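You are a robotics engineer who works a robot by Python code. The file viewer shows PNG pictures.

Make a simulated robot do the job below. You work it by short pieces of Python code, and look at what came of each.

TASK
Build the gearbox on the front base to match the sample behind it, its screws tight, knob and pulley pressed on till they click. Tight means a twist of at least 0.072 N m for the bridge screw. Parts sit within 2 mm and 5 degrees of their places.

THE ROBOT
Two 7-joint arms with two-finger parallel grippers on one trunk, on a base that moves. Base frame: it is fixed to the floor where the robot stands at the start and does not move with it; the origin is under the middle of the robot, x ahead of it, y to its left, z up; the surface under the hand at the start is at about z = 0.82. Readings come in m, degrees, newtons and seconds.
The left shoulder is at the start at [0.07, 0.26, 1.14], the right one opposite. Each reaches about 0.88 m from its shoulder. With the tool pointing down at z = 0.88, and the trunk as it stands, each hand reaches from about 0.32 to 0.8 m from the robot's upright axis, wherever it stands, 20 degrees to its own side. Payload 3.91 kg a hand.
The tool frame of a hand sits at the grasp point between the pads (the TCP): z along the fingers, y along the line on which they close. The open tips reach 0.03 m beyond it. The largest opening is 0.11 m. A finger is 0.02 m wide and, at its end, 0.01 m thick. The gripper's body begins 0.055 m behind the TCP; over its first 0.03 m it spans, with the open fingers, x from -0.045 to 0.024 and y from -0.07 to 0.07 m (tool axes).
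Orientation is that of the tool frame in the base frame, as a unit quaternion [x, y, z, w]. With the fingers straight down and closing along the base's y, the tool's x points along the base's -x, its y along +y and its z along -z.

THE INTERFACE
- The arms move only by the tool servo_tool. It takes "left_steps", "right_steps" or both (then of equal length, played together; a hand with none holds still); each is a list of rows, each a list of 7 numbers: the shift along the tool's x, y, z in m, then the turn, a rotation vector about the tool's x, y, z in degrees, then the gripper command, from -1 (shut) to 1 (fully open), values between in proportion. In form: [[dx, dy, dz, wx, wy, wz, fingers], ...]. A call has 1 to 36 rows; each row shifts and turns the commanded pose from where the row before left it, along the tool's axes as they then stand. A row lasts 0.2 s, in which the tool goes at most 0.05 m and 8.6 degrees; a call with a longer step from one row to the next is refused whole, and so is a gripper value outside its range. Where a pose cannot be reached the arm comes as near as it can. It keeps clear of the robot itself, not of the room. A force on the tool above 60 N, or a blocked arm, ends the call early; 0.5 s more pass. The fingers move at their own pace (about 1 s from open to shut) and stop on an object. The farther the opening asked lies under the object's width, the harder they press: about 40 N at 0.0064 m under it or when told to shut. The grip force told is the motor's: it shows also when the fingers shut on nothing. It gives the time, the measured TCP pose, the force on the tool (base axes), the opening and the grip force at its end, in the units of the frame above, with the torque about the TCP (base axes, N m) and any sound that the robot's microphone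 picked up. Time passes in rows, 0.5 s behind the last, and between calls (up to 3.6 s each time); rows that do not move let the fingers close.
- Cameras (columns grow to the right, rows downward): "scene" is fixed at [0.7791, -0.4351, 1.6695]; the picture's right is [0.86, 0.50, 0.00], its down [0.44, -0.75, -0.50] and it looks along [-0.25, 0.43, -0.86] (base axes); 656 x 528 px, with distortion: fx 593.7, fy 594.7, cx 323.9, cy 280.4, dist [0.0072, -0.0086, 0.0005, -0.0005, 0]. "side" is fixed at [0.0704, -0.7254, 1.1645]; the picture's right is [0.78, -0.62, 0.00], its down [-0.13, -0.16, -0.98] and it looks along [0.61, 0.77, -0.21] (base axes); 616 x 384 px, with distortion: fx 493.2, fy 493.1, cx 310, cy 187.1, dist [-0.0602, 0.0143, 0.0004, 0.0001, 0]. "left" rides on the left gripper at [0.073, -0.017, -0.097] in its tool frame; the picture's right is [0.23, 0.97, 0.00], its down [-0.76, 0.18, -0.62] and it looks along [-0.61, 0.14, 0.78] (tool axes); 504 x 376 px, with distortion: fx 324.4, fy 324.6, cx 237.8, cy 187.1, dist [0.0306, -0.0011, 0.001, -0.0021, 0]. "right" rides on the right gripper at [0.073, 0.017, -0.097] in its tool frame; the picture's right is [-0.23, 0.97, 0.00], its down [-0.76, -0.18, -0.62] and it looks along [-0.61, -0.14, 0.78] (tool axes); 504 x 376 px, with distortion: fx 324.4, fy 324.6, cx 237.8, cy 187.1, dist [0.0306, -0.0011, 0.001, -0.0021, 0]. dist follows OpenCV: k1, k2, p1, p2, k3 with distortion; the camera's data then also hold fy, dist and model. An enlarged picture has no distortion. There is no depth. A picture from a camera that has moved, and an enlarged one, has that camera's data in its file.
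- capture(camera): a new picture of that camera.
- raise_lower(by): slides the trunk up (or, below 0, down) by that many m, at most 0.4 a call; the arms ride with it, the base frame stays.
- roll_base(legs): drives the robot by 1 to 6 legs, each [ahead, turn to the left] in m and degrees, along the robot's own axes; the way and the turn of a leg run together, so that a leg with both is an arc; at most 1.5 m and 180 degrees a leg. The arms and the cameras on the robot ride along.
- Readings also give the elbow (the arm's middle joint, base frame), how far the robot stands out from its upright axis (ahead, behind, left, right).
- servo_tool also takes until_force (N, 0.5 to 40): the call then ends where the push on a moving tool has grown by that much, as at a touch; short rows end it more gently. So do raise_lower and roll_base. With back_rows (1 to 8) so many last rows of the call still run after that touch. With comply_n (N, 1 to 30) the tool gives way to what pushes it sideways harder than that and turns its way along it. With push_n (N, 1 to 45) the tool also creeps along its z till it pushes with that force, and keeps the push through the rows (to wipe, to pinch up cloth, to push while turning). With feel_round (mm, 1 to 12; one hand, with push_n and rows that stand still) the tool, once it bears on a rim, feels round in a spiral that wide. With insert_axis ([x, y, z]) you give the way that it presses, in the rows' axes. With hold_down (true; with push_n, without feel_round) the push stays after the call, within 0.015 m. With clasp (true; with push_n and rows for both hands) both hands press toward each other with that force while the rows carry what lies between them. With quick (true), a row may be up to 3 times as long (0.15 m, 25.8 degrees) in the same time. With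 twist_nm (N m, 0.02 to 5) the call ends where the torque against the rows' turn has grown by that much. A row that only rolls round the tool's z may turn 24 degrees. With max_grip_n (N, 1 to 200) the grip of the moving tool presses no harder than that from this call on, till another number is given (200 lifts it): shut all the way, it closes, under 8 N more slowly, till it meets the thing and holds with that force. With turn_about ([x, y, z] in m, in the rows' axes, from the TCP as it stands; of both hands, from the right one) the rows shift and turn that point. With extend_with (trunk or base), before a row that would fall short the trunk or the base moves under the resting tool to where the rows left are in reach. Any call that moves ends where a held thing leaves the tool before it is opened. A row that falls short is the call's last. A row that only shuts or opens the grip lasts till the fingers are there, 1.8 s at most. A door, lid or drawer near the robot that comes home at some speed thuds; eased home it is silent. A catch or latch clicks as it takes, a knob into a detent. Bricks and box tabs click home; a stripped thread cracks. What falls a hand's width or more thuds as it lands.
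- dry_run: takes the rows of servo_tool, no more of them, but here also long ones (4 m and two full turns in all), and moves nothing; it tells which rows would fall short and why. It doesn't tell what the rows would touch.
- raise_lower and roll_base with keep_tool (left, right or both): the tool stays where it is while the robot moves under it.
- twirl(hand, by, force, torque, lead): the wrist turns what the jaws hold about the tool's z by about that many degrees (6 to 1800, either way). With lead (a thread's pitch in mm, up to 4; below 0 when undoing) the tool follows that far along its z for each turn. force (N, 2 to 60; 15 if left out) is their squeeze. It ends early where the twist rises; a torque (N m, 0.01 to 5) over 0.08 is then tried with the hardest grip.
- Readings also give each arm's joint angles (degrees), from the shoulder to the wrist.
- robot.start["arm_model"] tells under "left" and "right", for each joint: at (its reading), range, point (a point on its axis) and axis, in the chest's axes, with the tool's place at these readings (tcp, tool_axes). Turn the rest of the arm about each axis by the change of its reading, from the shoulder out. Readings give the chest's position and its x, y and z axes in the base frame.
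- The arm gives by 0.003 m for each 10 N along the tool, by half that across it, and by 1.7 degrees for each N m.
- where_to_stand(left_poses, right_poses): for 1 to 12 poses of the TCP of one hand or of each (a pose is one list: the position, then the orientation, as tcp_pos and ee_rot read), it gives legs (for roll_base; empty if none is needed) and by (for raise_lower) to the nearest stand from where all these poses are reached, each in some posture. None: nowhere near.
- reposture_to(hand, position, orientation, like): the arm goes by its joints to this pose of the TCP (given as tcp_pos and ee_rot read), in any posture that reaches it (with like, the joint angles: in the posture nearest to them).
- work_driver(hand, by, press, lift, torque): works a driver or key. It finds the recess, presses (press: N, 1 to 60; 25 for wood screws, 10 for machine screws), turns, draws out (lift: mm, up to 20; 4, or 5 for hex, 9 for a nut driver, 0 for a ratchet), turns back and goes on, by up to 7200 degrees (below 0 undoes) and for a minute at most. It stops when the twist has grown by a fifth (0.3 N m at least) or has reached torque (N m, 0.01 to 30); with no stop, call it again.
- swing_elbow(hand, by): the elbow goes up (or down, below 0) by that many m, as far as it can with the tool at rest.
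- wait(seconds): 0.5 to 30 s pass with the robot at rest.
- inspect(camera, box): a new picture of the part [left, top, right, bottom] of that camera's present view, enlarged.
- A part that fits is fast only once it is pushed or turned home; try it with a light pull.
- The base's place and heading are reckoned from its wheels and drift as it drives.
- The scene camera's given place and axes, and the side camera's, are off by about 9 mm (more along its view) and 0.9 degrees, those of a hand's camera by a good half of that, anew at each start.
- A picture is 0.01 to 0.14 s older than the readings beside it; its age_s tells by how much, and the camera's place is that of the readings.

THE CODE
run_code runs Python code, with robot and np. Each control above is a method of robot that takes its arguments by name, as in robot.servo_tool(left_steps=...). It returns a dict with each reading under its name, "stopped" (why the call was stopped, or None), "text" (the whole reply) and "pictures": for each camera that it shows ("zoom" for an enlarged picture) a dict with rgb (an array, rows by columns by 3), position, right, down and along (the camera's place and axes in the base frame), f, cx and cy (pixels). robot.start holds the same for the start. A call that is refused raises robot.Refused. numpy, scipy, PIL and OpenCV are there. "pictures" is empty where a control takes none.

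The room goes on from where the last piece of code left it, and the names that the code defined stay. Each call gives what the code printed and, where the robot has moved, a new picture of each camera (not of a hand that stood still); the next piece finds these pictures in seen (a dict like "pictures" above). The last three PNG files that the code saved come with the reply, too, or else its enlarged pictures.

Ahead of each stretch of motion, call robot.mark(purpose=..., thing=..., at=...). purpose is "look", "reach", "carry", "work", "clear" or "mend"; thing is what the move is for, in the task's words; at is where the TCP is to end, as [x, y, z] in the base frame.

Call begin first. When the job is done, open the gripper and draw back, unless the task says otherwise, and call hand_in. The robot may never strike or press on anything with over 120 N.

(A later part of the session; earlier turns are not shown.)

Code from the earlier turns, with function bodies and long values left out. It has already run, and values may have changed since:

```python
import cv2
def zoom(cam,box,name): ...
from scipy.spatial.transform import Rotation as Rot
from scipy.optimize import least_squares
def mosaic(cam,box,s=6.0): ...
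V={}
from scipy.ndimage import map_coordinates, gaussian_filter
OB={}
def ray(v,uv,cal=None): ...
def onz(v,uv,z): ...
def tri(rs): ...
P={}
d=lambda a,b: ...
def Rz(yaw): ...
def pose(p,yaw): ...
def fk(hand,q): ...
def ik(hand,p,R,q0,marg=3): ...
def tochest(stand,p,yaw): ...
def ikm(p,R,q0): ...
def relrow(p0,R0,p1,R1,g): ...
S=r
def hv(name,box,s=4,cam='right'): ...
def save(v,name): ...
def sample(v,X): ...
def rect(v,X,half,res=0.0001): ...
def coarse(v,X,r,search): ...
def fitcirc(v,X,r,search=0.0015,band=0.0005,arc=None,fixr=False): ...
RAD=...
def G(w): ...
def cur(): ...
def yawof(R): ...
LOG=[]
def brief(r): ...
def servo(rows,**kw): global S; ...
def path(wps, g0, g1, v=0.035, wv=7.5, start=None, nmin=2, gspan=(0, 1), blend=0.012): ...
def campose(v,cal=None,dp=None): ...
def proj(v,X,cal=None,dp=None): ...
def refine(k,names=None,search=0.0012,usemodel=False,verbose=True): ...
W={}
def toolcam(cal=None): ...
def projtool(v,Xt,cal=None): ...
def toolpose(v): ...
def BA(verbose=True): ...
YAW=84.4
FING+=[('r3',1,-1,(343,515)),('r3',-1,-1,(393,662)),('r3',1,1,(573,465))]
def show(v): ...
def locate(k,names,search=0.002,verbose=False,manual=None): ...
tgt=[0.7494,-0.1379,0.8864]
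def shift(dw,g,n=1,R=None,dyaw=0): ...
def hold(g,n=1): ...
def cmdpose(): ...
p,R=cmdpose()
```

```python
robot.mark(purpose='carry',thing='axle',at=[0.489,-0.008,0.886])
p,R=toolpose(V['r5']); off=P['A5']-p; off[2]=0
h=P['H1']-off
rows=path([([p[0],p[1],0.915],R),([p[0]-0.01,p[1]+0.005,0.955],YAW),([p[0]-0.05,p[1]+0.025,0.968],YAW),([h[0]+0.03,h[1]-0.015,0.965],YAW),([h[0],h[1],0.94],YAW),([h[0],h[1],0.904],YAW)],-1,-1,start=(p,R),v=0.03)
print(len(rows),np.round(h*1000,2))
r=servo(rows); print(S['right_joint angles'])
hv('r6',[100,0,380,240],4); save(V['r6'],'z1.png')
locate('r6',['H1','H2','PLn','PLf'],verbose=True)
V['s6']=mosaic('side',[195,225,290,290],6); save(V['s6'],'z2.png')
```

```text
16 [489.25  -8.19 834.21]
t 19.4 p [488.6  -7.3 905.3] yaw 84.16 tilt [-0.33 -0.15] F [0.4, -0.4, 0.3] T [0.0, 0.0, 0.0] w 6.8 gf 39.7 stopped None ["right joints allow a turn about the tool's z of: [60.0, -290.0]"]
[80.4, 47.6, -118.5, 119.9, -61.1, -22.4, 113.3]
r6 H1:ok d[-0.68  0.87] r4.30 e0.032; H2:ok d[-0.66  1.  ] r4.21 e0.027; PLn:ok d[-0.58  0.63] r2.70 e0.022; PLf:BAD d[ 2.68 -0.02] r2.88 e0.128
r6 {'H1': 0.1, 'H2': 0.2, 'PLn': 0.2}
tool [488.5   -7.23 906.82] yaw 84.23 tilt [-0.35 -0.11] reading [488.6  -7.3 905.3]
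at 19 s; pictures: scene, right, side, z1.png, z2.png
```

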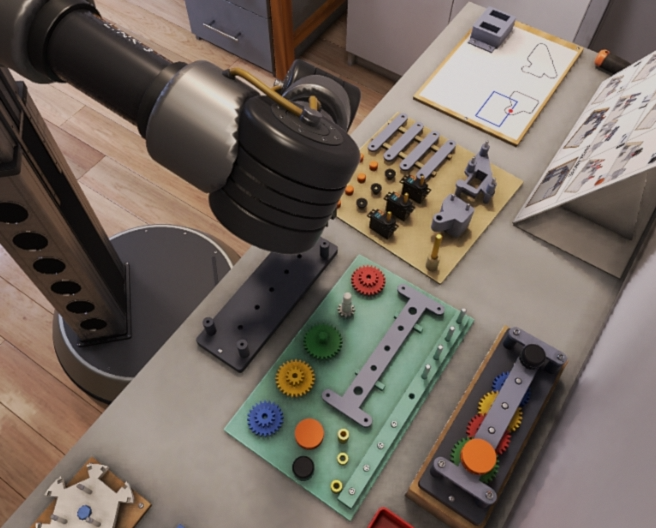

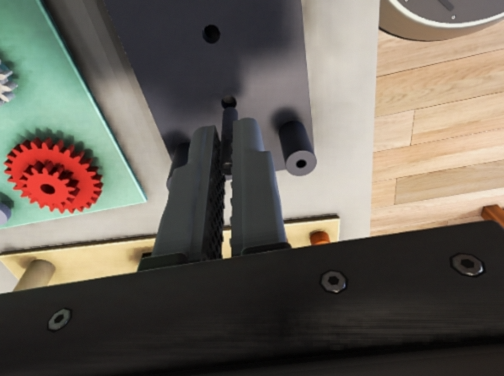

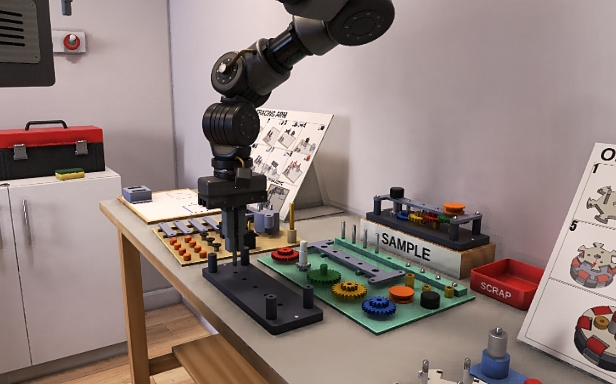

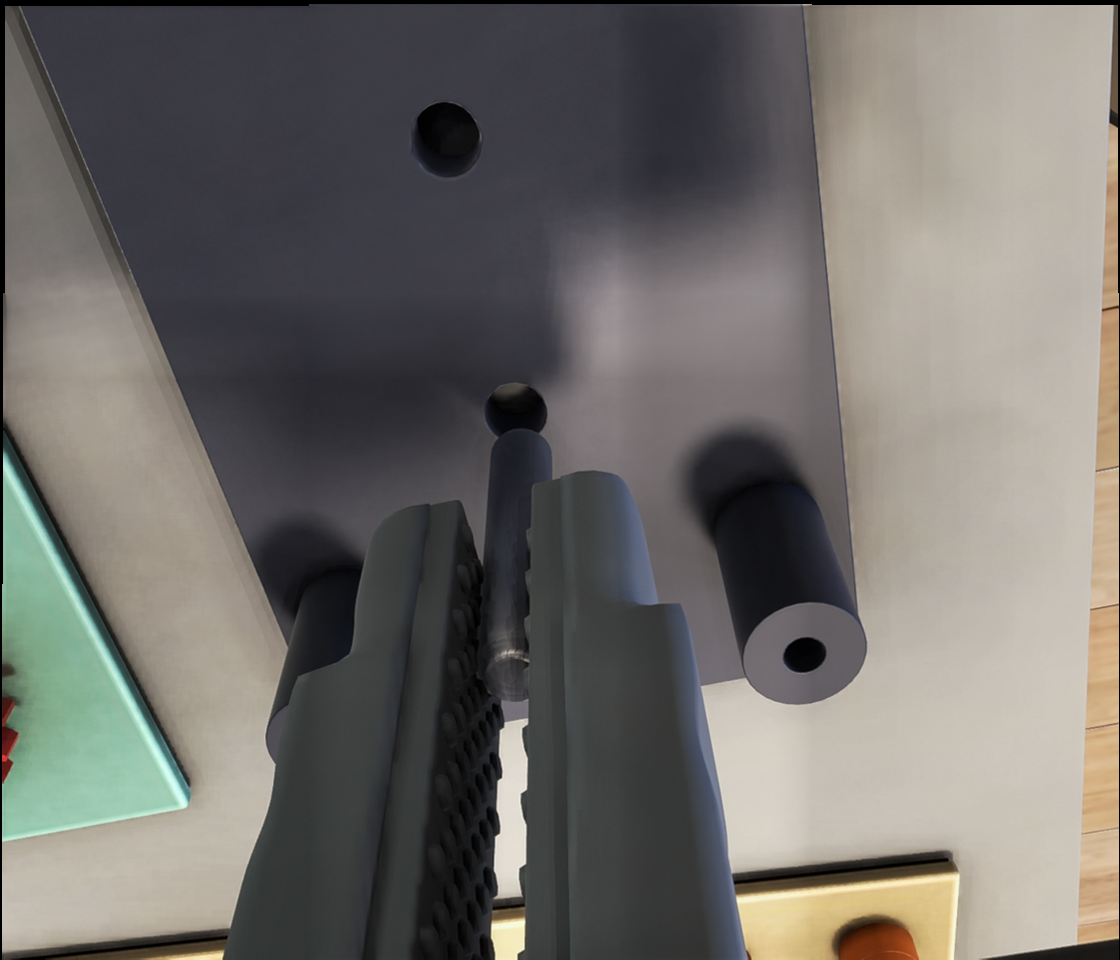

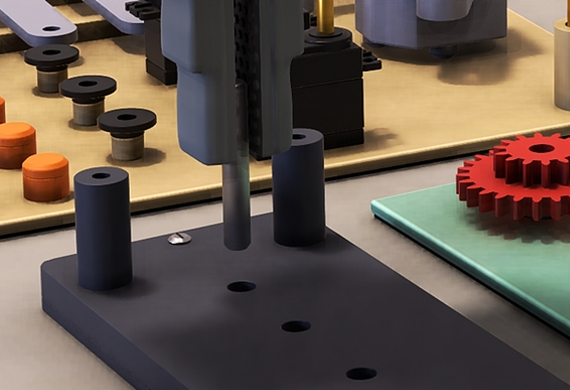

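```python
RAD['PLn_o']=0.008
for n in('PLn','PLf','PRn','PRf'): RAD[n+'o']=0.008
BA()
def circ(c,r,axis=(0,0,1),n=48):
    a=np.array(axis,float);a/=np.linalg.norm(a); u=np.cross(a,[1,0,0]);u/=np.linalg.norm(u); w=np.cross(a,u); t=np.linspace(0,2*np.pi,n)
    return np.array(c)+r*(np.cos(t)[:,None]*u+np.sin(t)[:,None]*w)
def sil(v,a,b,r):
    p,_=campose(v); ax=(b-a)/np.linalg.norm(b-a); d=a-p; d=d-ax*(d@ax); L=np.linalg.norm(d); d/=L; n=np.cross(ax,d)
    s=r/L; c=np.sqrt(1-s*s)
    return [np.array([a+r*(sg*c*n-s*d),b+r*(sg*c*n-s*d)]) for sg in(1,-1)]
def overlay(v,curves,centre,half=100,z=3,gamma=0.6,col=(0,255,0)):
    c=proj(v,centre) if len(centre)==3 else np.array(centre)
    M=np.array([[z,0,z*(half-c[0])],[0,z,z*(half-c[1])]],float)
    im=cv2.warpAffine(v['rgb'],M,(int(2*half*z),int(2*half*z)),flags=cv2.INTER_CUBIC)
    im=(255*(im/255.)**gamma).astype(np.uint8)
    for cu in curves:
        cu=np.asarray(cu)
        if len(cu)==2: cu=np.linspace(cu[0],cu[1],25)
        for u in proj(v,cu)@M[:,:2].T+M[:,2]: cv2.circle(im,(int(u[0]*16),int(u[1]*16)),14,col,-1,cv2.LINE_AA,4)
    return im
p5,R5=show(V['r5']); p6,R6=show(V['r6'])
top_t=R5.inv().apply(P['A5']-p5); bot_t=R5.inv().apply(P['A5']-[0,0,0.048]-p5); print(np.round(top_t*1000,2),np.round(bot_t*1000,2))
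def axlecurves(v,top,bot,r=0.004):
    ax=(top-bot)/np.linalg.norm(top-bot)
    return sil(v,bot+ax*0.001,top,r)+[circ(bot+ax*0.001,r,ax)]
top=p6+R6.apply(top_t); bot=p6+R6.apply(bot_t); print(np.round(bot*1000,2),np.round(P['H1']*1000,2))
ims=[overlay(V[k],axlecurves(V[k],top,bot)+[circ(P['H1'],0.0043)],bot,h_,z_) for k,h_,z_ in(('r6',100,3.5),('s6',70,5))]
save(np.hstack(ims),'z1.png')
```

```text
scene [-13.3  13.4   6.6] [-0.13  1.06  1.51]
side [-4.4  0.3 -4.3] [-0.14  1.1   0.08]
left [-0.7 -2.6  5. ] [0.12 0.02 0.09]
right [ 2.5  0.2 -0.3] [ 0.23  0.5  -0.14]
FP [ 9.98 29.85  0.76] [[-0.8, -0.2], [3.0, -0.2], [0.6, 0.1], [0.1, -1.8], [-1.0, -0.8], [2.8, 0.9], [-1.8, 0.7], [-1.2, 0.2], [-1.0, 0.1], [0.6, 2.1]]
scene0 med 0.19 {'knob': 3.1} 
side0 med 0.29 {'M4': 2.9} 
right0 med 0.23 {} (array([-4.89, -8.17,  0.82]), array([ 0.02, -0.01, -0.87]))
left0 med 0.12 {} (array([10.57, -3.88, -0.51]), array([ 0.01,  0.02, -0.74]))
r1 med 0.21 {} (array([-0.64,  0.41,  0.02]), array([ 0.01,  0.03, -0.05]))
r2 med 0.34 {} (array([ 0.29, -0.65, -0.26]), array([-0.05, -0.04, -0.06]))
scene1 med 0.10 {} 
r3 med 0.14 {} (array([-0.28,  0.06, -0.7 ]), array([-0.05, -0.  ,  0.05]))
r4 med 0.04 {} (array([-0.21,  0.64,  0.66]), array([0.08, 0.04, 0.02]))
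r5 med 0.11 {} (array([0.38, 0.26, 0.02]), array([ 0.03, -0.02,  0.06]))
r6 med 0.09 {} (array([ 0.49, -0.65,  0.22]), array([-0.04, -0.  , -0.04]))
tool [ 749.22 -138.79  885.54] yaw 84.15 tilt [0.03 0.21] reading [ 749.2 -139.   885.3]
tool [488.41  -6.84 906.47] yaw 84.21 tilt [-0.36 -0.12] reading [488.6  -7.3 905.3]
[-0.58  0.29  9.38] [-0.41  0.29 57.38]
[487.81  -6.52 849.1 ] [488.94  -7.18 833.95]
at 19 s; pictures: z1.png
```

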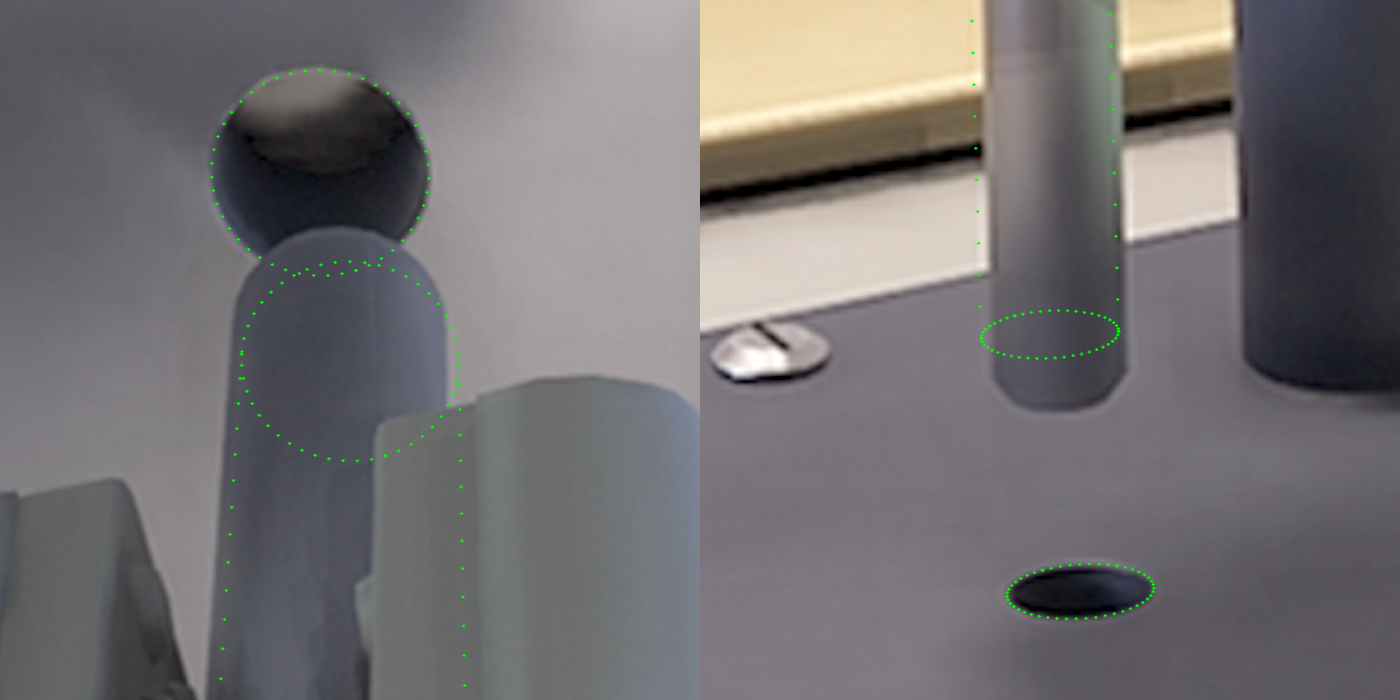

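```python
rows=shift([0.00065,-0.00065,-0.009],-1,3)+shift([0,0,-0.008],-1,4)+shift([0,0,-0.012],-1,9)
r=servo(rows,until_force=6)
hv('r7',[160,0,330,190],4)
locate('r7',['H2','PLn'],verbose=True)
V['s7']=mosaic('side',[195,225,290,290],6); save(V['s7'],'z2.png'); save(V['r7'],'z1.png')
```

```text
t 21.3 p [489.7 -10.2 893. ] yaw 84.25 tilt [-0.49  0.02] F [0.0, 0.5, 1.3] T [0.03, 0.02, -0.03] w 6.8 gf 40.0 stopped stopped in row 7 (right hand): the force on the tool changed by as much as was asked; the commanded pose now lies on the row's line, as far along as the tool got ["right joints allow a turn about the tool's z of: [60.0, -280.0]", "stopped in row 7 (right hand): the force on the tool changed by as much as was asked; the commanded pose now lies on the row's line, as far along as the tool got"]
r7 H2:ok d[ 0.11 -0.22] r4.24 e0.029; PLn:ok d[ 0.07 -0.26] r2.70 e0.023
r7 {'H2': 0.1, 'PLn': 0.1}
tool [490.03  -8.41 894.04] yaw 84.14 tilt [-0.39 -0.11] reading [489.7 -10.2 893. ]
at 21 s; pictures: scene, right, side, z2.png, z1.png
```

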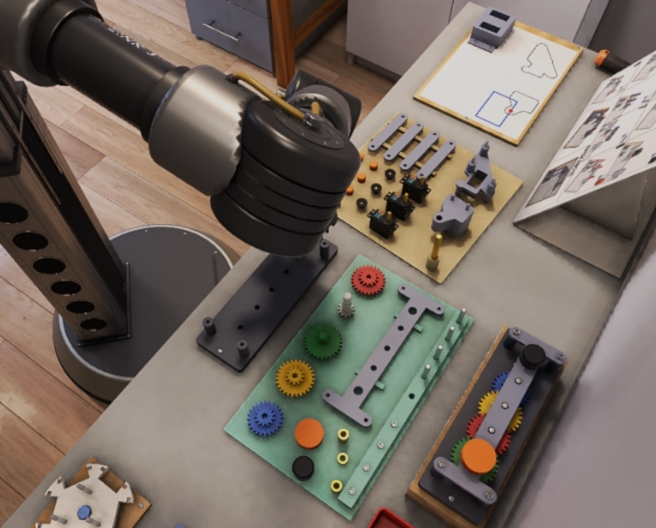

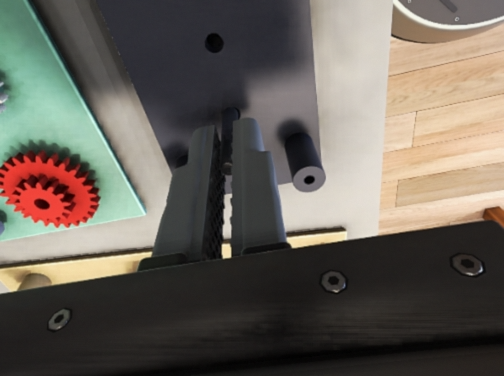

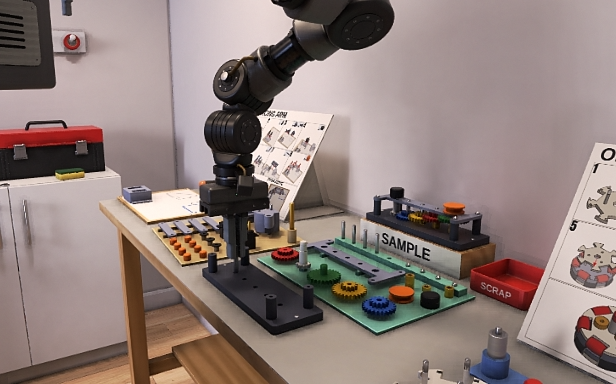

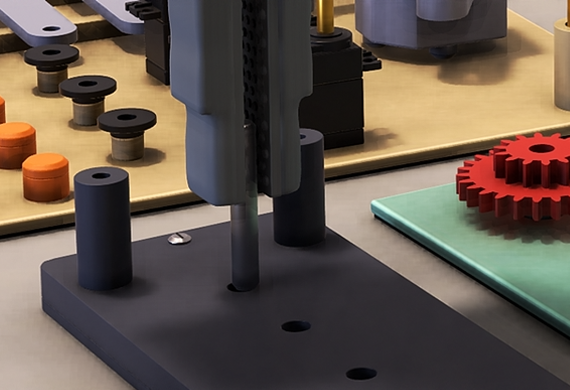

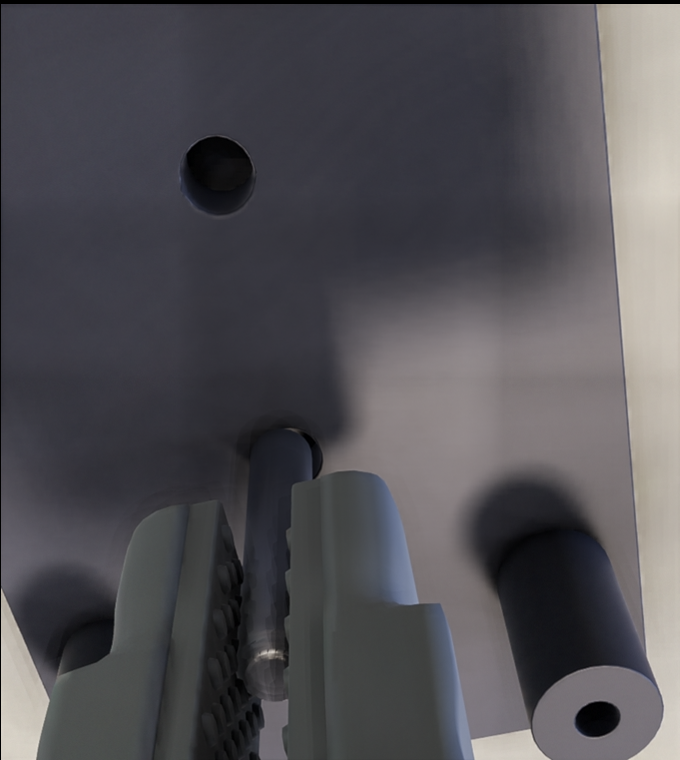

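```python
def edgefit(v,a,b,r,band=0.0018):
    # lateral offset (m, along the picture's right) of a cylinder's two silhouettes
    p,Rc=campose(v); out=[]
    ax=(b-a)/np.linalg.norm(b-a); d=a-p; n=np.cross(ax,d); n/=np.linalg.norm(n)
    if n@Rc[:,0]<0: n=-n
    for s in sil(v,a,b,r):
        o=np.linspace(-band,band,121); L=np.linspace(s[0],s[1],30)
        im=sample(v,L[:,None,:]+o[None,:,None]*n)
        g=np.linalg.norm(np.gradient(gaussian_filter(np.sqrt(im),(1,3,0)),axis=1),axis=2).mean(0)
        out.append((np.sign((s[0]-a)@n),o[g.argmax()]))
    out.sort(); return np.array([x for _,x in out]),n
p7,R7=toolpose(V['r7'])
top_t=np.array([-0.00058,-0.0001,0.0094]); bot_t=np.array([-0.00041,-0.00015,0.0599])
top=p7+R7.apply(top_t); bot=p7+R7.apply(bot_t); print(np.round(bot*1000,2),np.round(P['H1']*1000,2))
ims=[overlay(V[k],axlecurves(V[k],top,bot)+[circ(P['H1'],0.0043)],bot,h_,z_) for k,h_,z_ in(('r7',100,3.5),('s7',70,5))]
save(np.hstack(ims),'z1.png')
for k in('r7','s7'): print(k,edgefit(V[k],bot+(top-bot)*0.05,bot+(top-bot)*0.15,0.004))
```

```text
[489.81  -8.13 834.14] [488.94  -7.18 833.95]
r7 (array([-9.e-05,  3.e-05]), array([-0.93540534,  0.3535562 ,  0.00385562]))
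s7 (array([ 1.2e-04, -3.0e-05]), array([ 0.85973761, -0.51072967, -0.00254   ]))
at 21 s; pictures: z1.png
```

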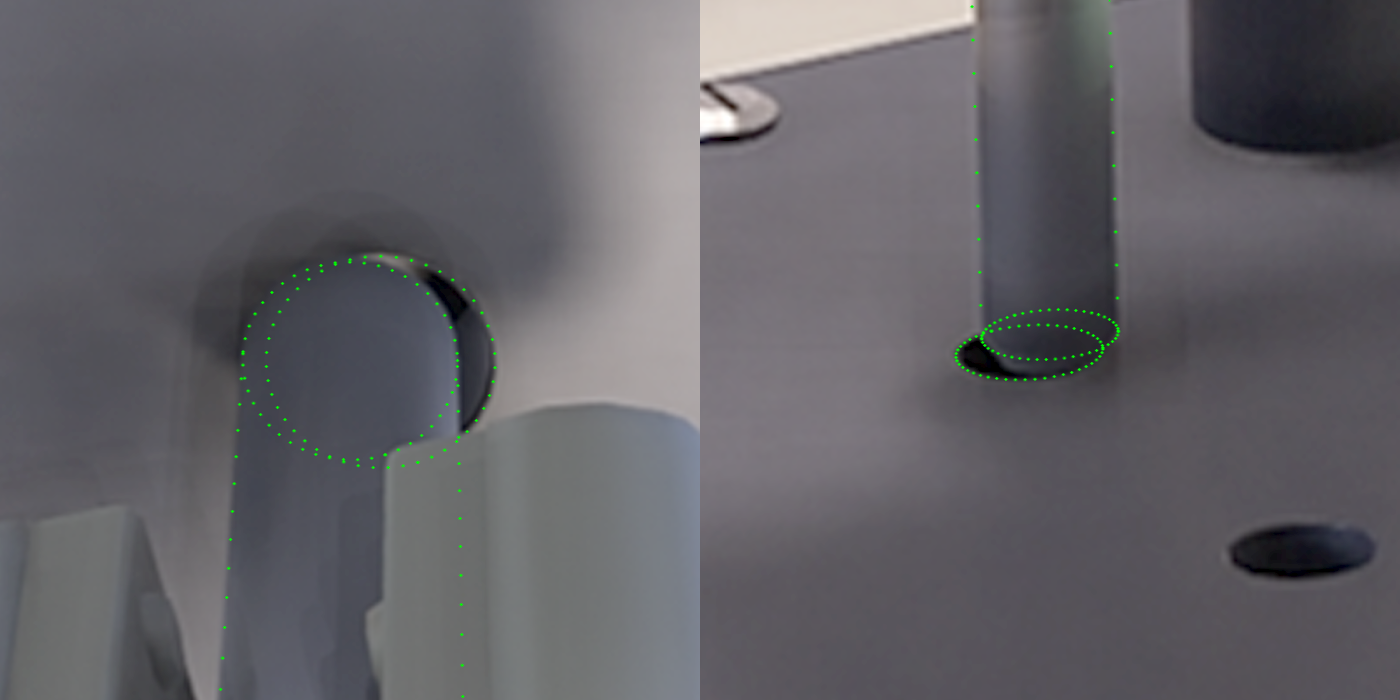

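```python
rows=shift([-0.0009,0.001,0.0002],-1,2)+shift([0,0,-0.003],-1,2)+shift([0,0,-0.006],-1,3)+shift([0,0,-0.008],-1,6)
r=servo(rows,until_force=8)
hv('r8',[160,0,330,190],4)
p,R=locate('r8',['H2','PLn'],verbose=True); print('tip',np.round((p+R.apply(bot_t))*1000,2))
V['s8']=mosaic('side',[195,225,290,290],6); save(V['s8'],'z2.png')
```

```text
t 24.2 p [489.3  -7.5 884. ] yaw 84.16 tilt [-0.32  0.02] F [-0.2, 1.2, 0.4] T [0.03, -0.02, 0.0] w 6.8 gf 40.1 stopped stopped in row 12 (right hand): the force on the tool changed by as much as was asked; the commanded pose now lies on the row's line, as far along as the tool got ["right joints allow a turn about the tool's z of: [60.0, -280.0]", "stopped in row 12 (right hand): the force on the tool changed by as much as was asked; the commanded pose now lies on the row's line, as far along as the tool got"]
r8 H2:ok d[-0.72 -0.34] r4.19 e0.029
r8 {'H2': 0.1}
tool [489.35  -7.03 882.57] yaw 84.12 tilt [-0.29 -0.05] reading [489.3  -7.5 884. ]
tip [489.24  -6.69 822.67]
at 24 s; pictures: scene, right, side, z2.png
```

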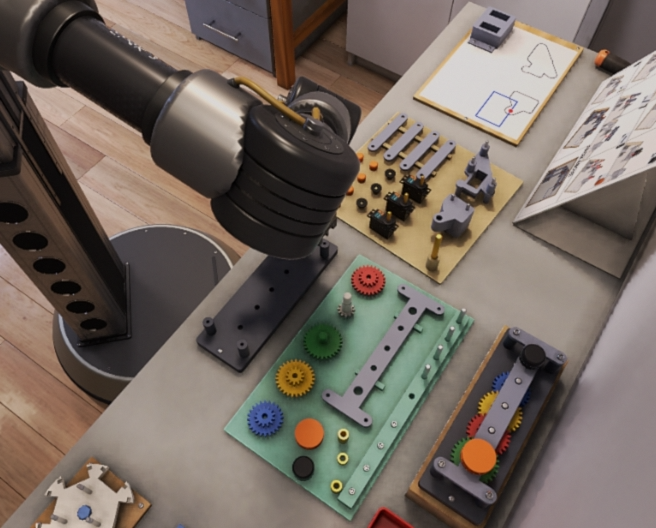

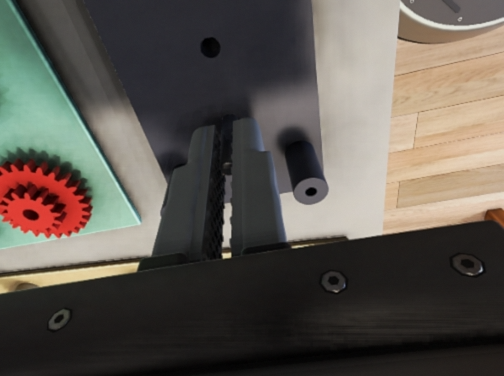

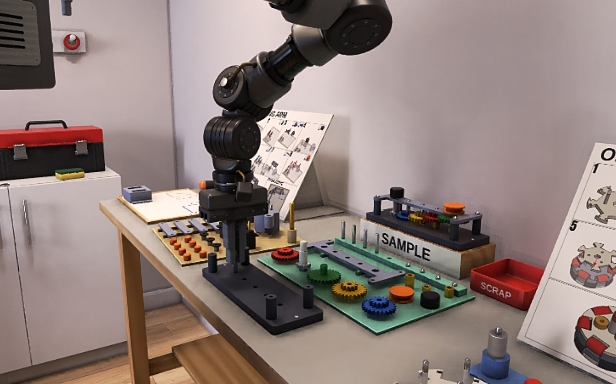

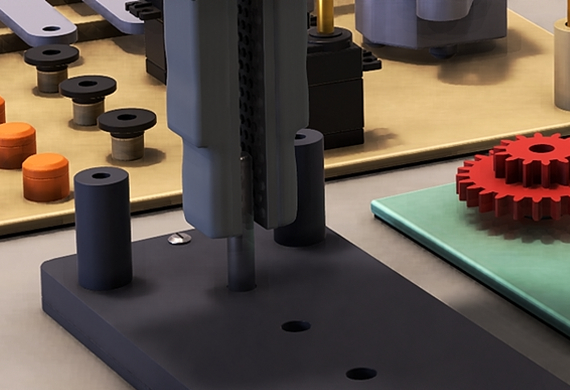

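```python
_,Rc=cmdpose(); CMD=[np.array([0.4892,-0.0073,0.8828]),Rc]; print(yawof(Rc),np.degrees(Rc.apply([0,0,1])[:2]))
GW=[-1.0]
def run(rows,**kw):
    p,R=CMD; pts=[p]
    for w in rows:
        p=p+R.apply(w[:3]); R=R*Rot.from_rotvec(w[3:6],degrees=True); pts.append(p)
    r=servo(rows,**kw); GW[0]=rows[-1][6]
    if r['stopped']:
        p=p.copy(); p[2]=r['right_tcp_pos'][2]
    CMD[0],CMD[1]=p,R
    return r
def go(wps,g1=None,settle=2,tail=0.004,**kw):
    g0=GW[0]; g1=g0 if g1 is None else g1
    rows=path(wps,g0,g1,start=tuple(CMD),**kw)
    return rows+hold(g1,settle)
def sh(dw,g=None,n=1,dyaw=0): return shift(dw,GW[0] if g is None else g,n,CMD[1],dyaw)
def chain(*parts):
    # parts: functions giving rows from the running commanded pose
    sv=list(CMD),GW[0]; out=[]
    for f in parts:
        rows=f(); out+=rows
        p,R=CMD
        for w in rows: p=p+R.apply(w[:3]); R=R*Rot.from_rotvec(w[3:6],degrees=True)
        CMD[0],CMD[1]=p,R; GW[0]=rows[-1][6]
    CMD[0],CMD[1]=sv[0]; GW[0]=sv[1]
    return out
YAW=84.3
def RT(yaw,tx=0,ty=0): return Rot.from_rotvec([np.radians(ty),-np.radians(tx),0])*Rz(yaw)
print(np.degrees(RT(84,-0.3,0.1).apply([0,0,1])[:2]))
def fetch_axle(n,k):
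    a=P[n]; c=CMD[0]; Rf=RT(YAW,-0.33,-0.05)
    robot.mark(purpose='clear',thing='axle',at=[float(c[0]),float(c[1]),0.93])
    run(hold(G(0.02),2)+sh([0,0,0.012],G(0.02))+sh([0,0,0.022],G(0.02)))
    robot.mark(purpose='reach',thing='axle',at=[float(a[0]),float(a[1]),0.886])
    u=(a-c)[:2]; u=u/np.linalg.norm(u)
    run(go([([c[0]+0.025*u[0],c[1]+0.025*u[1],0.945],Rf),([a[0]-0.03*u[0],a[1]-0.03*u[1],0.945],Rf),([a[0],a[1],0.922],Rf),([a[0],a[1],0.8858],Rf)],v=0.03))
    hv(k,[150,0,440,240],4); p,R=locate(k,['B4','B3','B2','B1','BLn','BLf'])
    print('cmd',np.round(CMD[0]*1000,2),'axle in tool',np.round(R.inv().apply(a-p)*1000,2))
    return p,R
p,R=fetch_axle('A4','r9'); save(V['r9'],'z1.png')
```

```text
84.45518160501393 [-0.36459688 -0.08063681]
[-0.29999848  0.09999949]
t 25.7 p [488.7  -9.4 916.7] yaw 84.16 tilt [-0.32  0.18] F [0.0, 0.5, -0.3] T [-0.02, -0.01, 0.03] w 20.2 gf 0.0 stopped None ["right joints allow a turn about the tool's z of: [50.0, -290.0]"]
t 29.1 p [ 750.8 -104.   884.2] yaw 84.16 tilt [-0.32  0.02] F [0.0, 0.2, -0.1] T [0.01, 0.02, 0.02] w 20.2 gf 0.1 stopped None ["right joints allow a turn about the tool's z of: [120.0, -240.0]"]
r9 {'B4': 0.1, 'B3': 0.1, 'B2': 0.0, 'B1': 0.1}
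tool [ 751.85 -104.15  885.49] yaw 84.23 tilt [-0.27 -0.05] reading [ 750.8 -104.   884.2]
cmd [ 752.67 -102.32  885.8 ] axle in tool [-1.91 -0.67  9.33]
at 29 s; pictures: scene, right, side, z1.png
```

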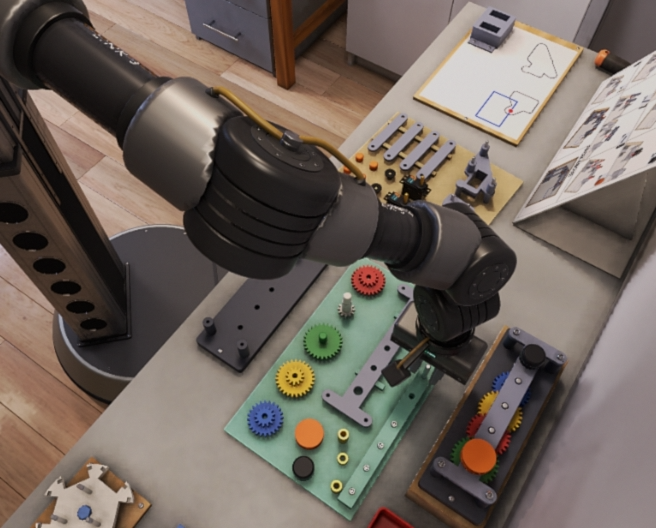

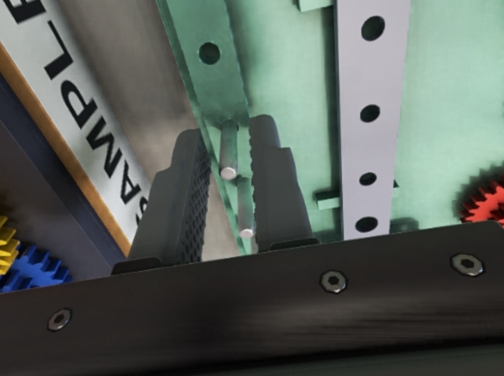

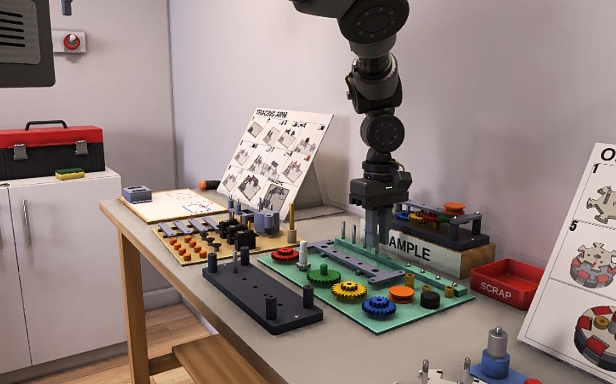

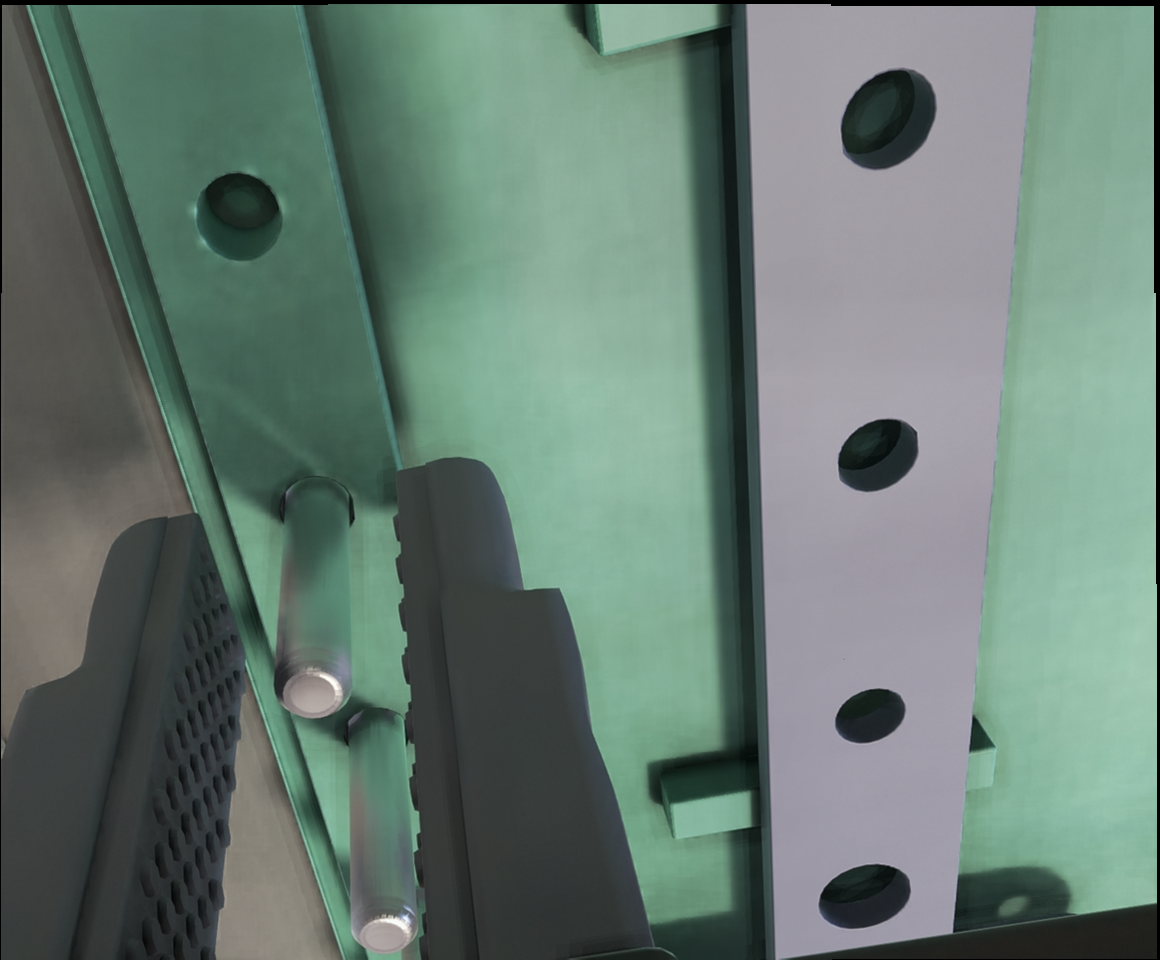

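```python
CMD[0]=p.copy(); CMD[1]=Rot.from_euler('z',-0.33,degrees=True)*CMD[1]
for i in range(1,6): RAD[f'R{i}']=0.0045
print(fitcirc(V['r9'],P['R5'],0.0045),P['R5'])
def grip_axle(n,k,p,R):
    a=P[n]; d=a-p-R.apply([0,-0.0001,0]); d[2]=0; CMD[0]=p.copy()
    run(sh(d,G(0.013))+hold(G(0.010))+hold(-1,2))
    hv(k,[150,0,440,240],4); p,R=locate(k,['B4','B3','B2','B1','BLn','BLf'])
    top=R.inv().apply(a-p); bot=R.inv().apply(a-[0,0,0.0505]-p); print('in hand',np.round(top*1000,2),np.round(bot*1000,2))
    top[1]=-0.0001; bot[1]=-0.00015; CMD[0]=(CMD[0]+p)/2
    return top,bot
def carry_axle(hn,k,top_t,bot_t,feats):
    c=CMD[0]; Rf=CMD[1]; Ra=RT(84.15,-0.35,-0.08)
    h=P[hn]-Ra.apply(bot_t); u=(h-c)[:2]; u/=np.linalg.norm(u)
    robot.mark(purpose='carry',thing='axle',at=[float(h[0]),float(h[1]),0.883])
    run(go([([c[0],c[1],0.912],Rf),([c[0]+0.008*u[0],c[1]+0.008*u[1],0.95],Rf),([c[0]+0.05*u[0],c[1]+0.05*u[1],0.965],Rf),([h[0]-0.035*u[0],h[1]-0.035*u[1],0.962],Rf),([h[0],h[1],0.935],Rf),([h[0],h[1],h[2]+0.005],Rf)],v=0.03))
    hv(k,[100,0,380,240],4); p,R=locate(k,feats)
    top=p+R.apply(top_t); bot=p+R.apply(bot_t)
    uv=proj(V['side0'],bot)/6+[195,178]; V['s']=mosaic('side',[uv[0]-50,uv[1]-40,uv[0]+50,uv[1]+22],6)
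    print('cmd',np.round(CMD[0]*1000,2),'tip-hole',np.round((bot-P[hn])*1000,2))
    for kk in(k,'s'): print(kk,np.round(edgefit(V[kk],bot+(top-bot)*0.05,bot+(top-bot)*0.15,0.004)[0]*1000,2))
    save(np.hstack([overlay(V[kk],axlecurves(V[kk],top,bot)+[circ(P[hn],0.0043)],bot,h_,z_) for kk,h_,z_ in((k,100,3),('s',60,5))]),'z1.png')
    return p,R,bot
top_t,bot_t=grip_axle('A4','r10',p,R)
p,R,bot=carry_axle('H2','r11',top_t,bot_t,['H2','H3','PLn'])
```

```text
(array([ 0.74908696, -0.13812183,  0.8375002 ]), np.float64(0.004558948940201293), np.float64(0.022344867567247198)) [ 0.74932596 -0.13814098  0.8375002 ]
t 30.2 p [ 752.5 -102.   886.4] yaw 84.16 tilt [-0.32  0.02] F [0.3, 0.1, 1.7] T [-0.02, 0.01, 0.03] w 6.5 gf 39.9 stopped None ["right joints allow a turn about the tool's z of: [130.0, -240.0]"]
r10 {'B4': 0.3, 'B3': 0.1, 'B2': 0.2, 'B1': 0.3}
tool [ 753.   -101.24  886.49] yaw 84.22 tilt [-0.3  -0.13] reading [ 752.5 -102.   886.4]
in hand [ 1.08  0.16 10.34] [ 0.95 -0.09 60.84]
t 33.7 p [484.1 -44.9 900.1] yaw 84.25 tilt [-0.41 -0.06] F [0.2, 0.1, -0.5] T [0.0, 0.02, 0.05] w 6.5 gf 39.6 stopped None ["right joints allow a turn about the tool's z of: [60.0, -280.0]"]
r11 {'H2': 0.0, 'H3': 0.2, 'PLn': 0.2}
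tool [484.88 -44.1  900.4 ] yaw 84.21 tilt [-0.44 -0.1 ] reading [484.1 -44.9 900.1]
cmd [485.62 -41.94 899.8 ] tip-hole [-0.84 -2.17  5.61]
r11 [0.03 0.  ]
s [ 0.03 -0.15]
at 34 s; pictures: scene, right, side, z1.png
```

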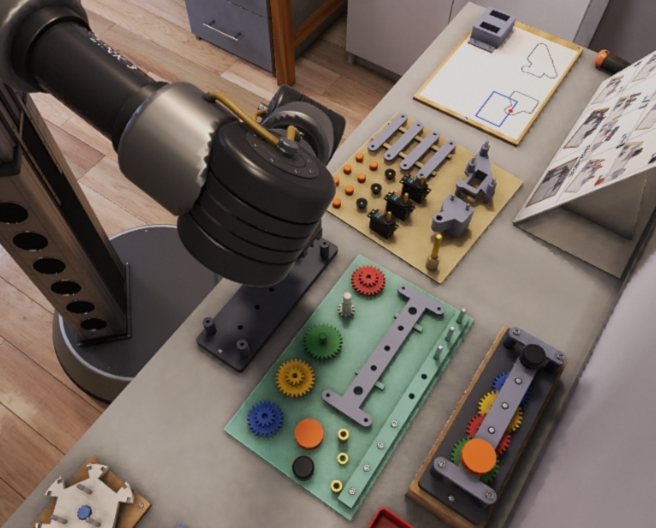

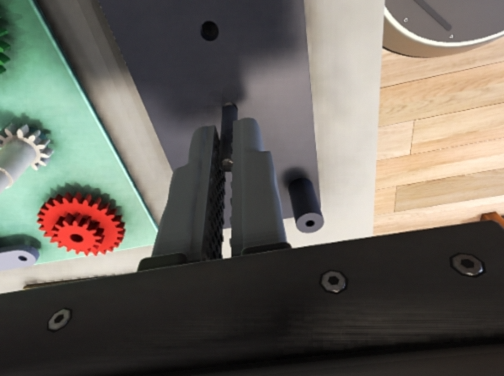

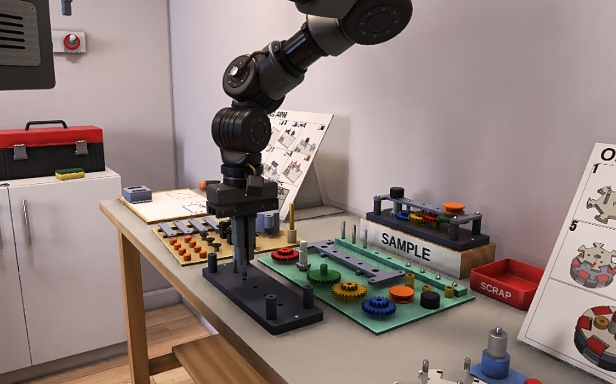

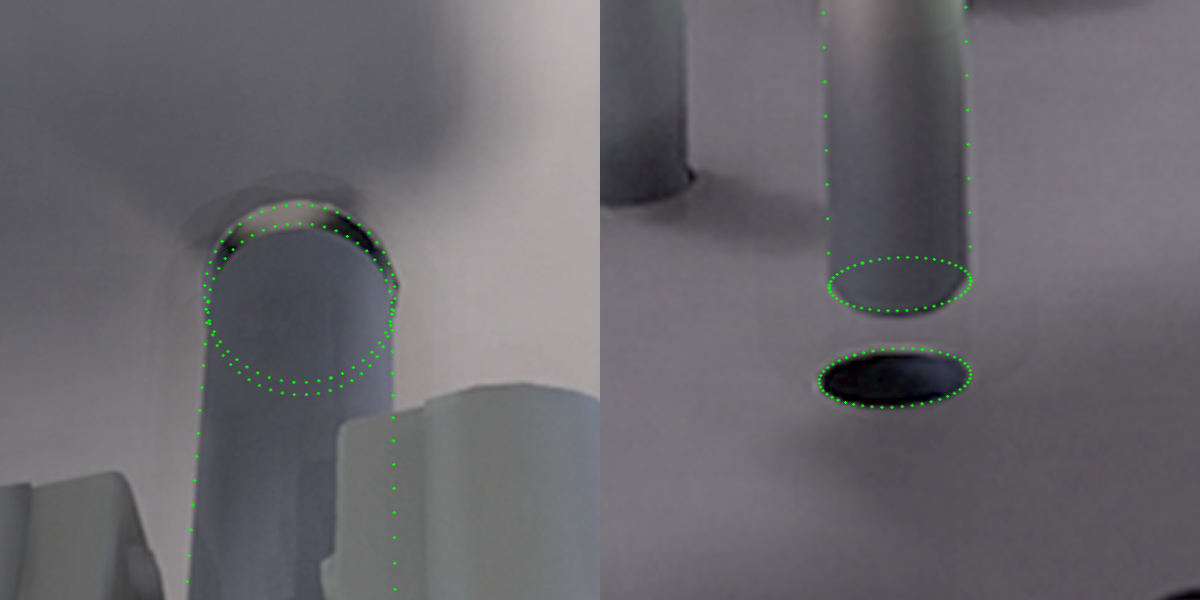

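```python
def fkw(r):
    a,B,_=fk('right',r['right_joint angles']); A=np.array(r['chest axes']).T
    return np.array(r['chest position'])+A@a
pp,RR=toolpose(V['r1']); RR=Rot.from_euler('z',-0.2,degrees=True)*RR
views={1:'r2',2:'r3',3:'r4',4:'r5',5:'r6',6:'r7',7:'r8',9:'r9',10:'r10',11:'r11'}
for i,(rows,kw,r) in enumerate(LOG,1):
    for w in rows: pp=pp+RR.apply(w[:3]); RR=RR*Rot.from_rotvec(w[3:6],degrees=True)
    if r['stopped']: pp[2]=toolpose(V[views[i]])[0][2]
    s=f"{i} cmd {np.round(pp*1000,1)} read {np.round((np.array(r['right_tcp_pos'])-pp)*1000,1)} fk {np.round((fkw(r)-pp)*1000,1)}"
    if i in views:
        v=V[views[i]]; a,B=toolpose(v); d=v.pop('dp'); a0,_=toolpose(v); v['dp']=d
        s+=f" camread {np.round((a0-pp)*1000,1)} est {np.round((a-pp)*1000,1)} rot {np.round((B*RR.inv()).as_rotvec(degrees=True),2)}"
    print(s,r['chest position'])
```

```text
1 cmd [ 690.9 -139.9 1029. ] read [-1.   0.7 -0.2] fk [-1.6 -0.5  1.1] camread [-1.7  1.3  0.5] est [-1.4  0.7  0.2] rot [0.12 0.03 0.05] [0.0005, -0.0006, 1.3416]
2 cmd [ 750.3 -139.1  924.7] read [-1.9  1.2  0.9] fk [-2.4 -0.4  1.9] camread [-2.   0.3  1.8] est [-2.3  0.4  1.1] rot [-0.18 -0.33  0.34] [0.0003, -0.0005, 1.3412]
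3 cmd [ 751.2 -138.4  885. ] read [-2.   0.6  0.1] fk [-1.4 -0.4  1. ] camread [-0.9  0.6 -0.4] est [-1.2  1.2  0.2] rot [ 0.02 -0.28  0.12] [0.0005, -0.0006, 1.3411]
4 cmd [ 750.3 -139.4  885. ] read [-1.1  0.4  0.3] fk [-1.5 -0.6  1.4] camread [-1.5  0.3  0.5] est [-1.1  0.6  0.5] rot [ 0.06 -0.37  0.14] [0.0006, -0.0006, 1.3411]
5 cmd [490.5  -8.3 904.7] read [-1.9  1.   0.6] fk [-1.1  0.5  1.6] camread [-2.6  2.1  1.5] est [-2.1  1.5  1.7] rot [-0.04 -0.01 -0.05] [0.0014, -0.0003, 1.3436]
6 cmd [491.1  -8.9 894. ] read [-1.4 -1.3 -1. ] fk [-1.5  0.1  0.9] camread [-1.   0.3 -0. ] est [-1.1  0.5  0. ] rot [-0.03  0.02 -0.12] [0.0009, -0.0, 1.3421]
7 cmd [490.3  -8.  882.6] read [-1.   0.5  1.4] fk [-1.9 -0.1  2. ] camread [-1.6  0.7 -0.2] est [-0.9  0.9  0. ] rot [ 0.03 -0.08 -0.14] [0.0004, -0.0, 1.3421]
8 cmd [490.3  -8.  916.6] read [-1.6 -1.4  0.1] fk [-1.8 -1.3  0.8] [0.0004, -0.0, 1.3422]
9 cmd [ 753.4 -103.9  885.6] read [-2.6 -0.1 -1.4] fk [-1.9  0.4 -0.2] camread [-1.3  0.2 -0.3] est [-1.6 -0.2 -0.1] rot [-0.01 -0.06  0.13] [0.0009, 0.0009, 1.3431]
10 cmd [ 754.1 -102.1  885.6] read [-1.6  0.1  0.8] fk [-0.4  1.2  1.4] camread [-1.2  0.3  1.3] est [-1.1  0.8  0.9] rot [-0.08 -0.03  0.12] [0.0007, 0.0009, 1.3431]
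11 cmd [486.8 -42.9 899.4] read [-2.7 -2.   0.7] fk [-2.8 -1.7  2.2] camread [-1.3 -1.4  0.7] est [-1.9 -1.2  1. ] rot [-0.05  0.11  0.11] [0.0, 0.0, 1.3417]
at 34 s; pictures: none, as the robot has not moved
```

```python
CMD[0]=pp+np.array([-0.0011,0.00065,0.0003]); CMD[1]=RR
S=robot.wait(seconds=1.0); brief(S)
hv('r12',[100,0,380,240],4); p,R=locate('r12',['H2','H3','PLn'])
print('cmd',np.round(CMD[0]*1000,2),'tip-hole',np.round((p+R.apply(bot_t)-P['H2'])*1000,2))
```

```text
t 34.7 p [484.4 -44.9 900.3] yaw 84.25 tilt [-0.41 -0.06] F [0.5, -0.3, -0.5] T [-0.03, 0.01, -0.01] w 6.5 gf 40.4 stopped None []
r12 {'H2': 0.0, 'H3': 0.2, 'PLn': 0.2}
tool [485.16 -44.17 900.69] yaw 84.22 tilt [-0.44 -0.11] reading [484.4 -44.9 900.3]
cmd [485.73 -42.21 899.68] tip-hole [-0.56 -2.26  5.89]
at 35 s; pictures: scene, side, 295_zoom.png, 296_zoom.png, 297_zoom.png
```

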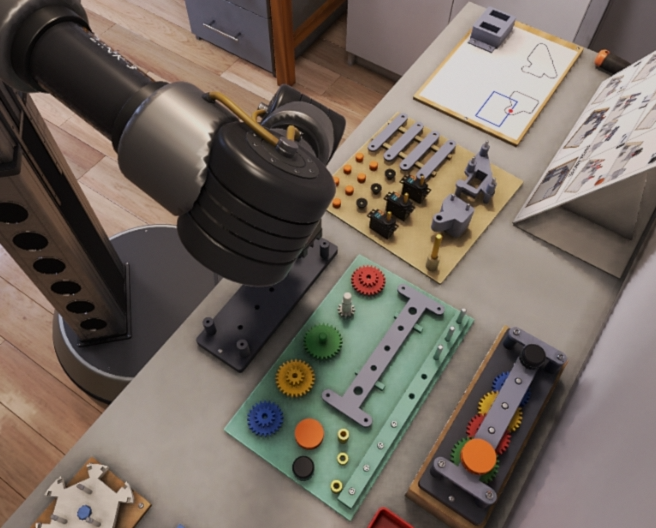

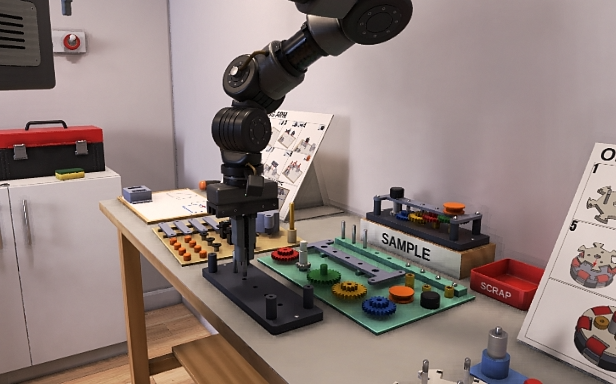

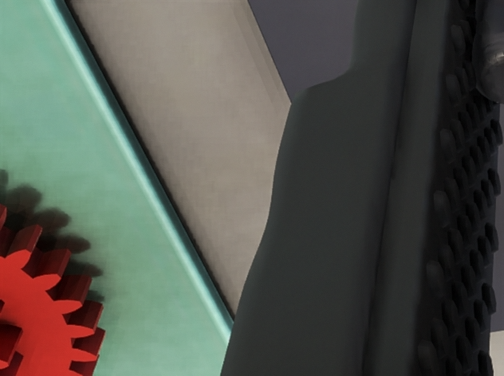

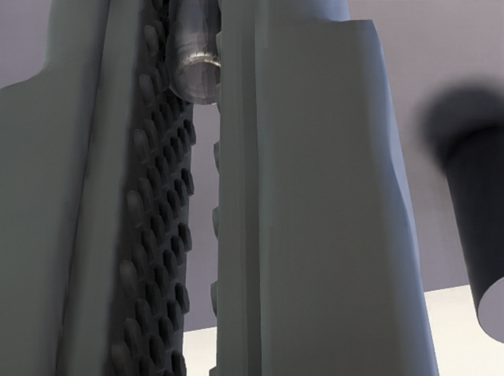

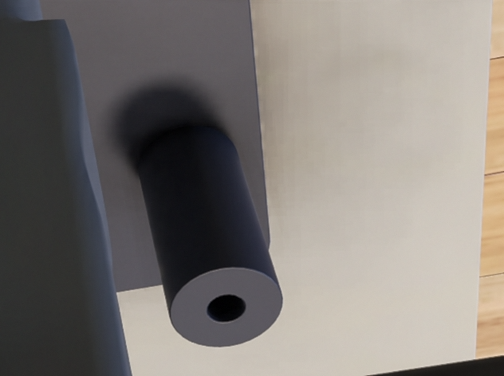

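```python
r=run(sh([0.0,0.0008,-0.0035],-1,4))
hv('r13',[160,0,380,240],4); p,R=locate('r13',['H2','H3','PLn'])
print('cmd',np.round(CMD[0]*1000,2),'tip-hole',np.round((p+R.apply(bot_t)-P['H2'])*1000,2)); save(V['r13'],'z1.png')
```

```text
t 35.7 p [484.6 -42.5 897. ] yaw 84.25 tilt [-0.32  0.02] F [0.4, 0.2, -0.2] T [-0.03, 0.02, -0.01] w 6.5 gf 40.5 stopped None ["right joints allow a turn about the tool's z of: [60.0, -280.0]"]
r13 {'H2': 1.1, 'H3': 0.4, 'PLn': 0.5}
tool [485.01 -42.49 897.15] yaw 84.21 tilt [-0.38 -0.03] reading [484.6 -42.5 897. ]
cmd [485.73 -41.41 896.18] tip-hole [-0.64 -0.49  2.35]
at 36 s; pictures: scene, right, side, z1.png
```

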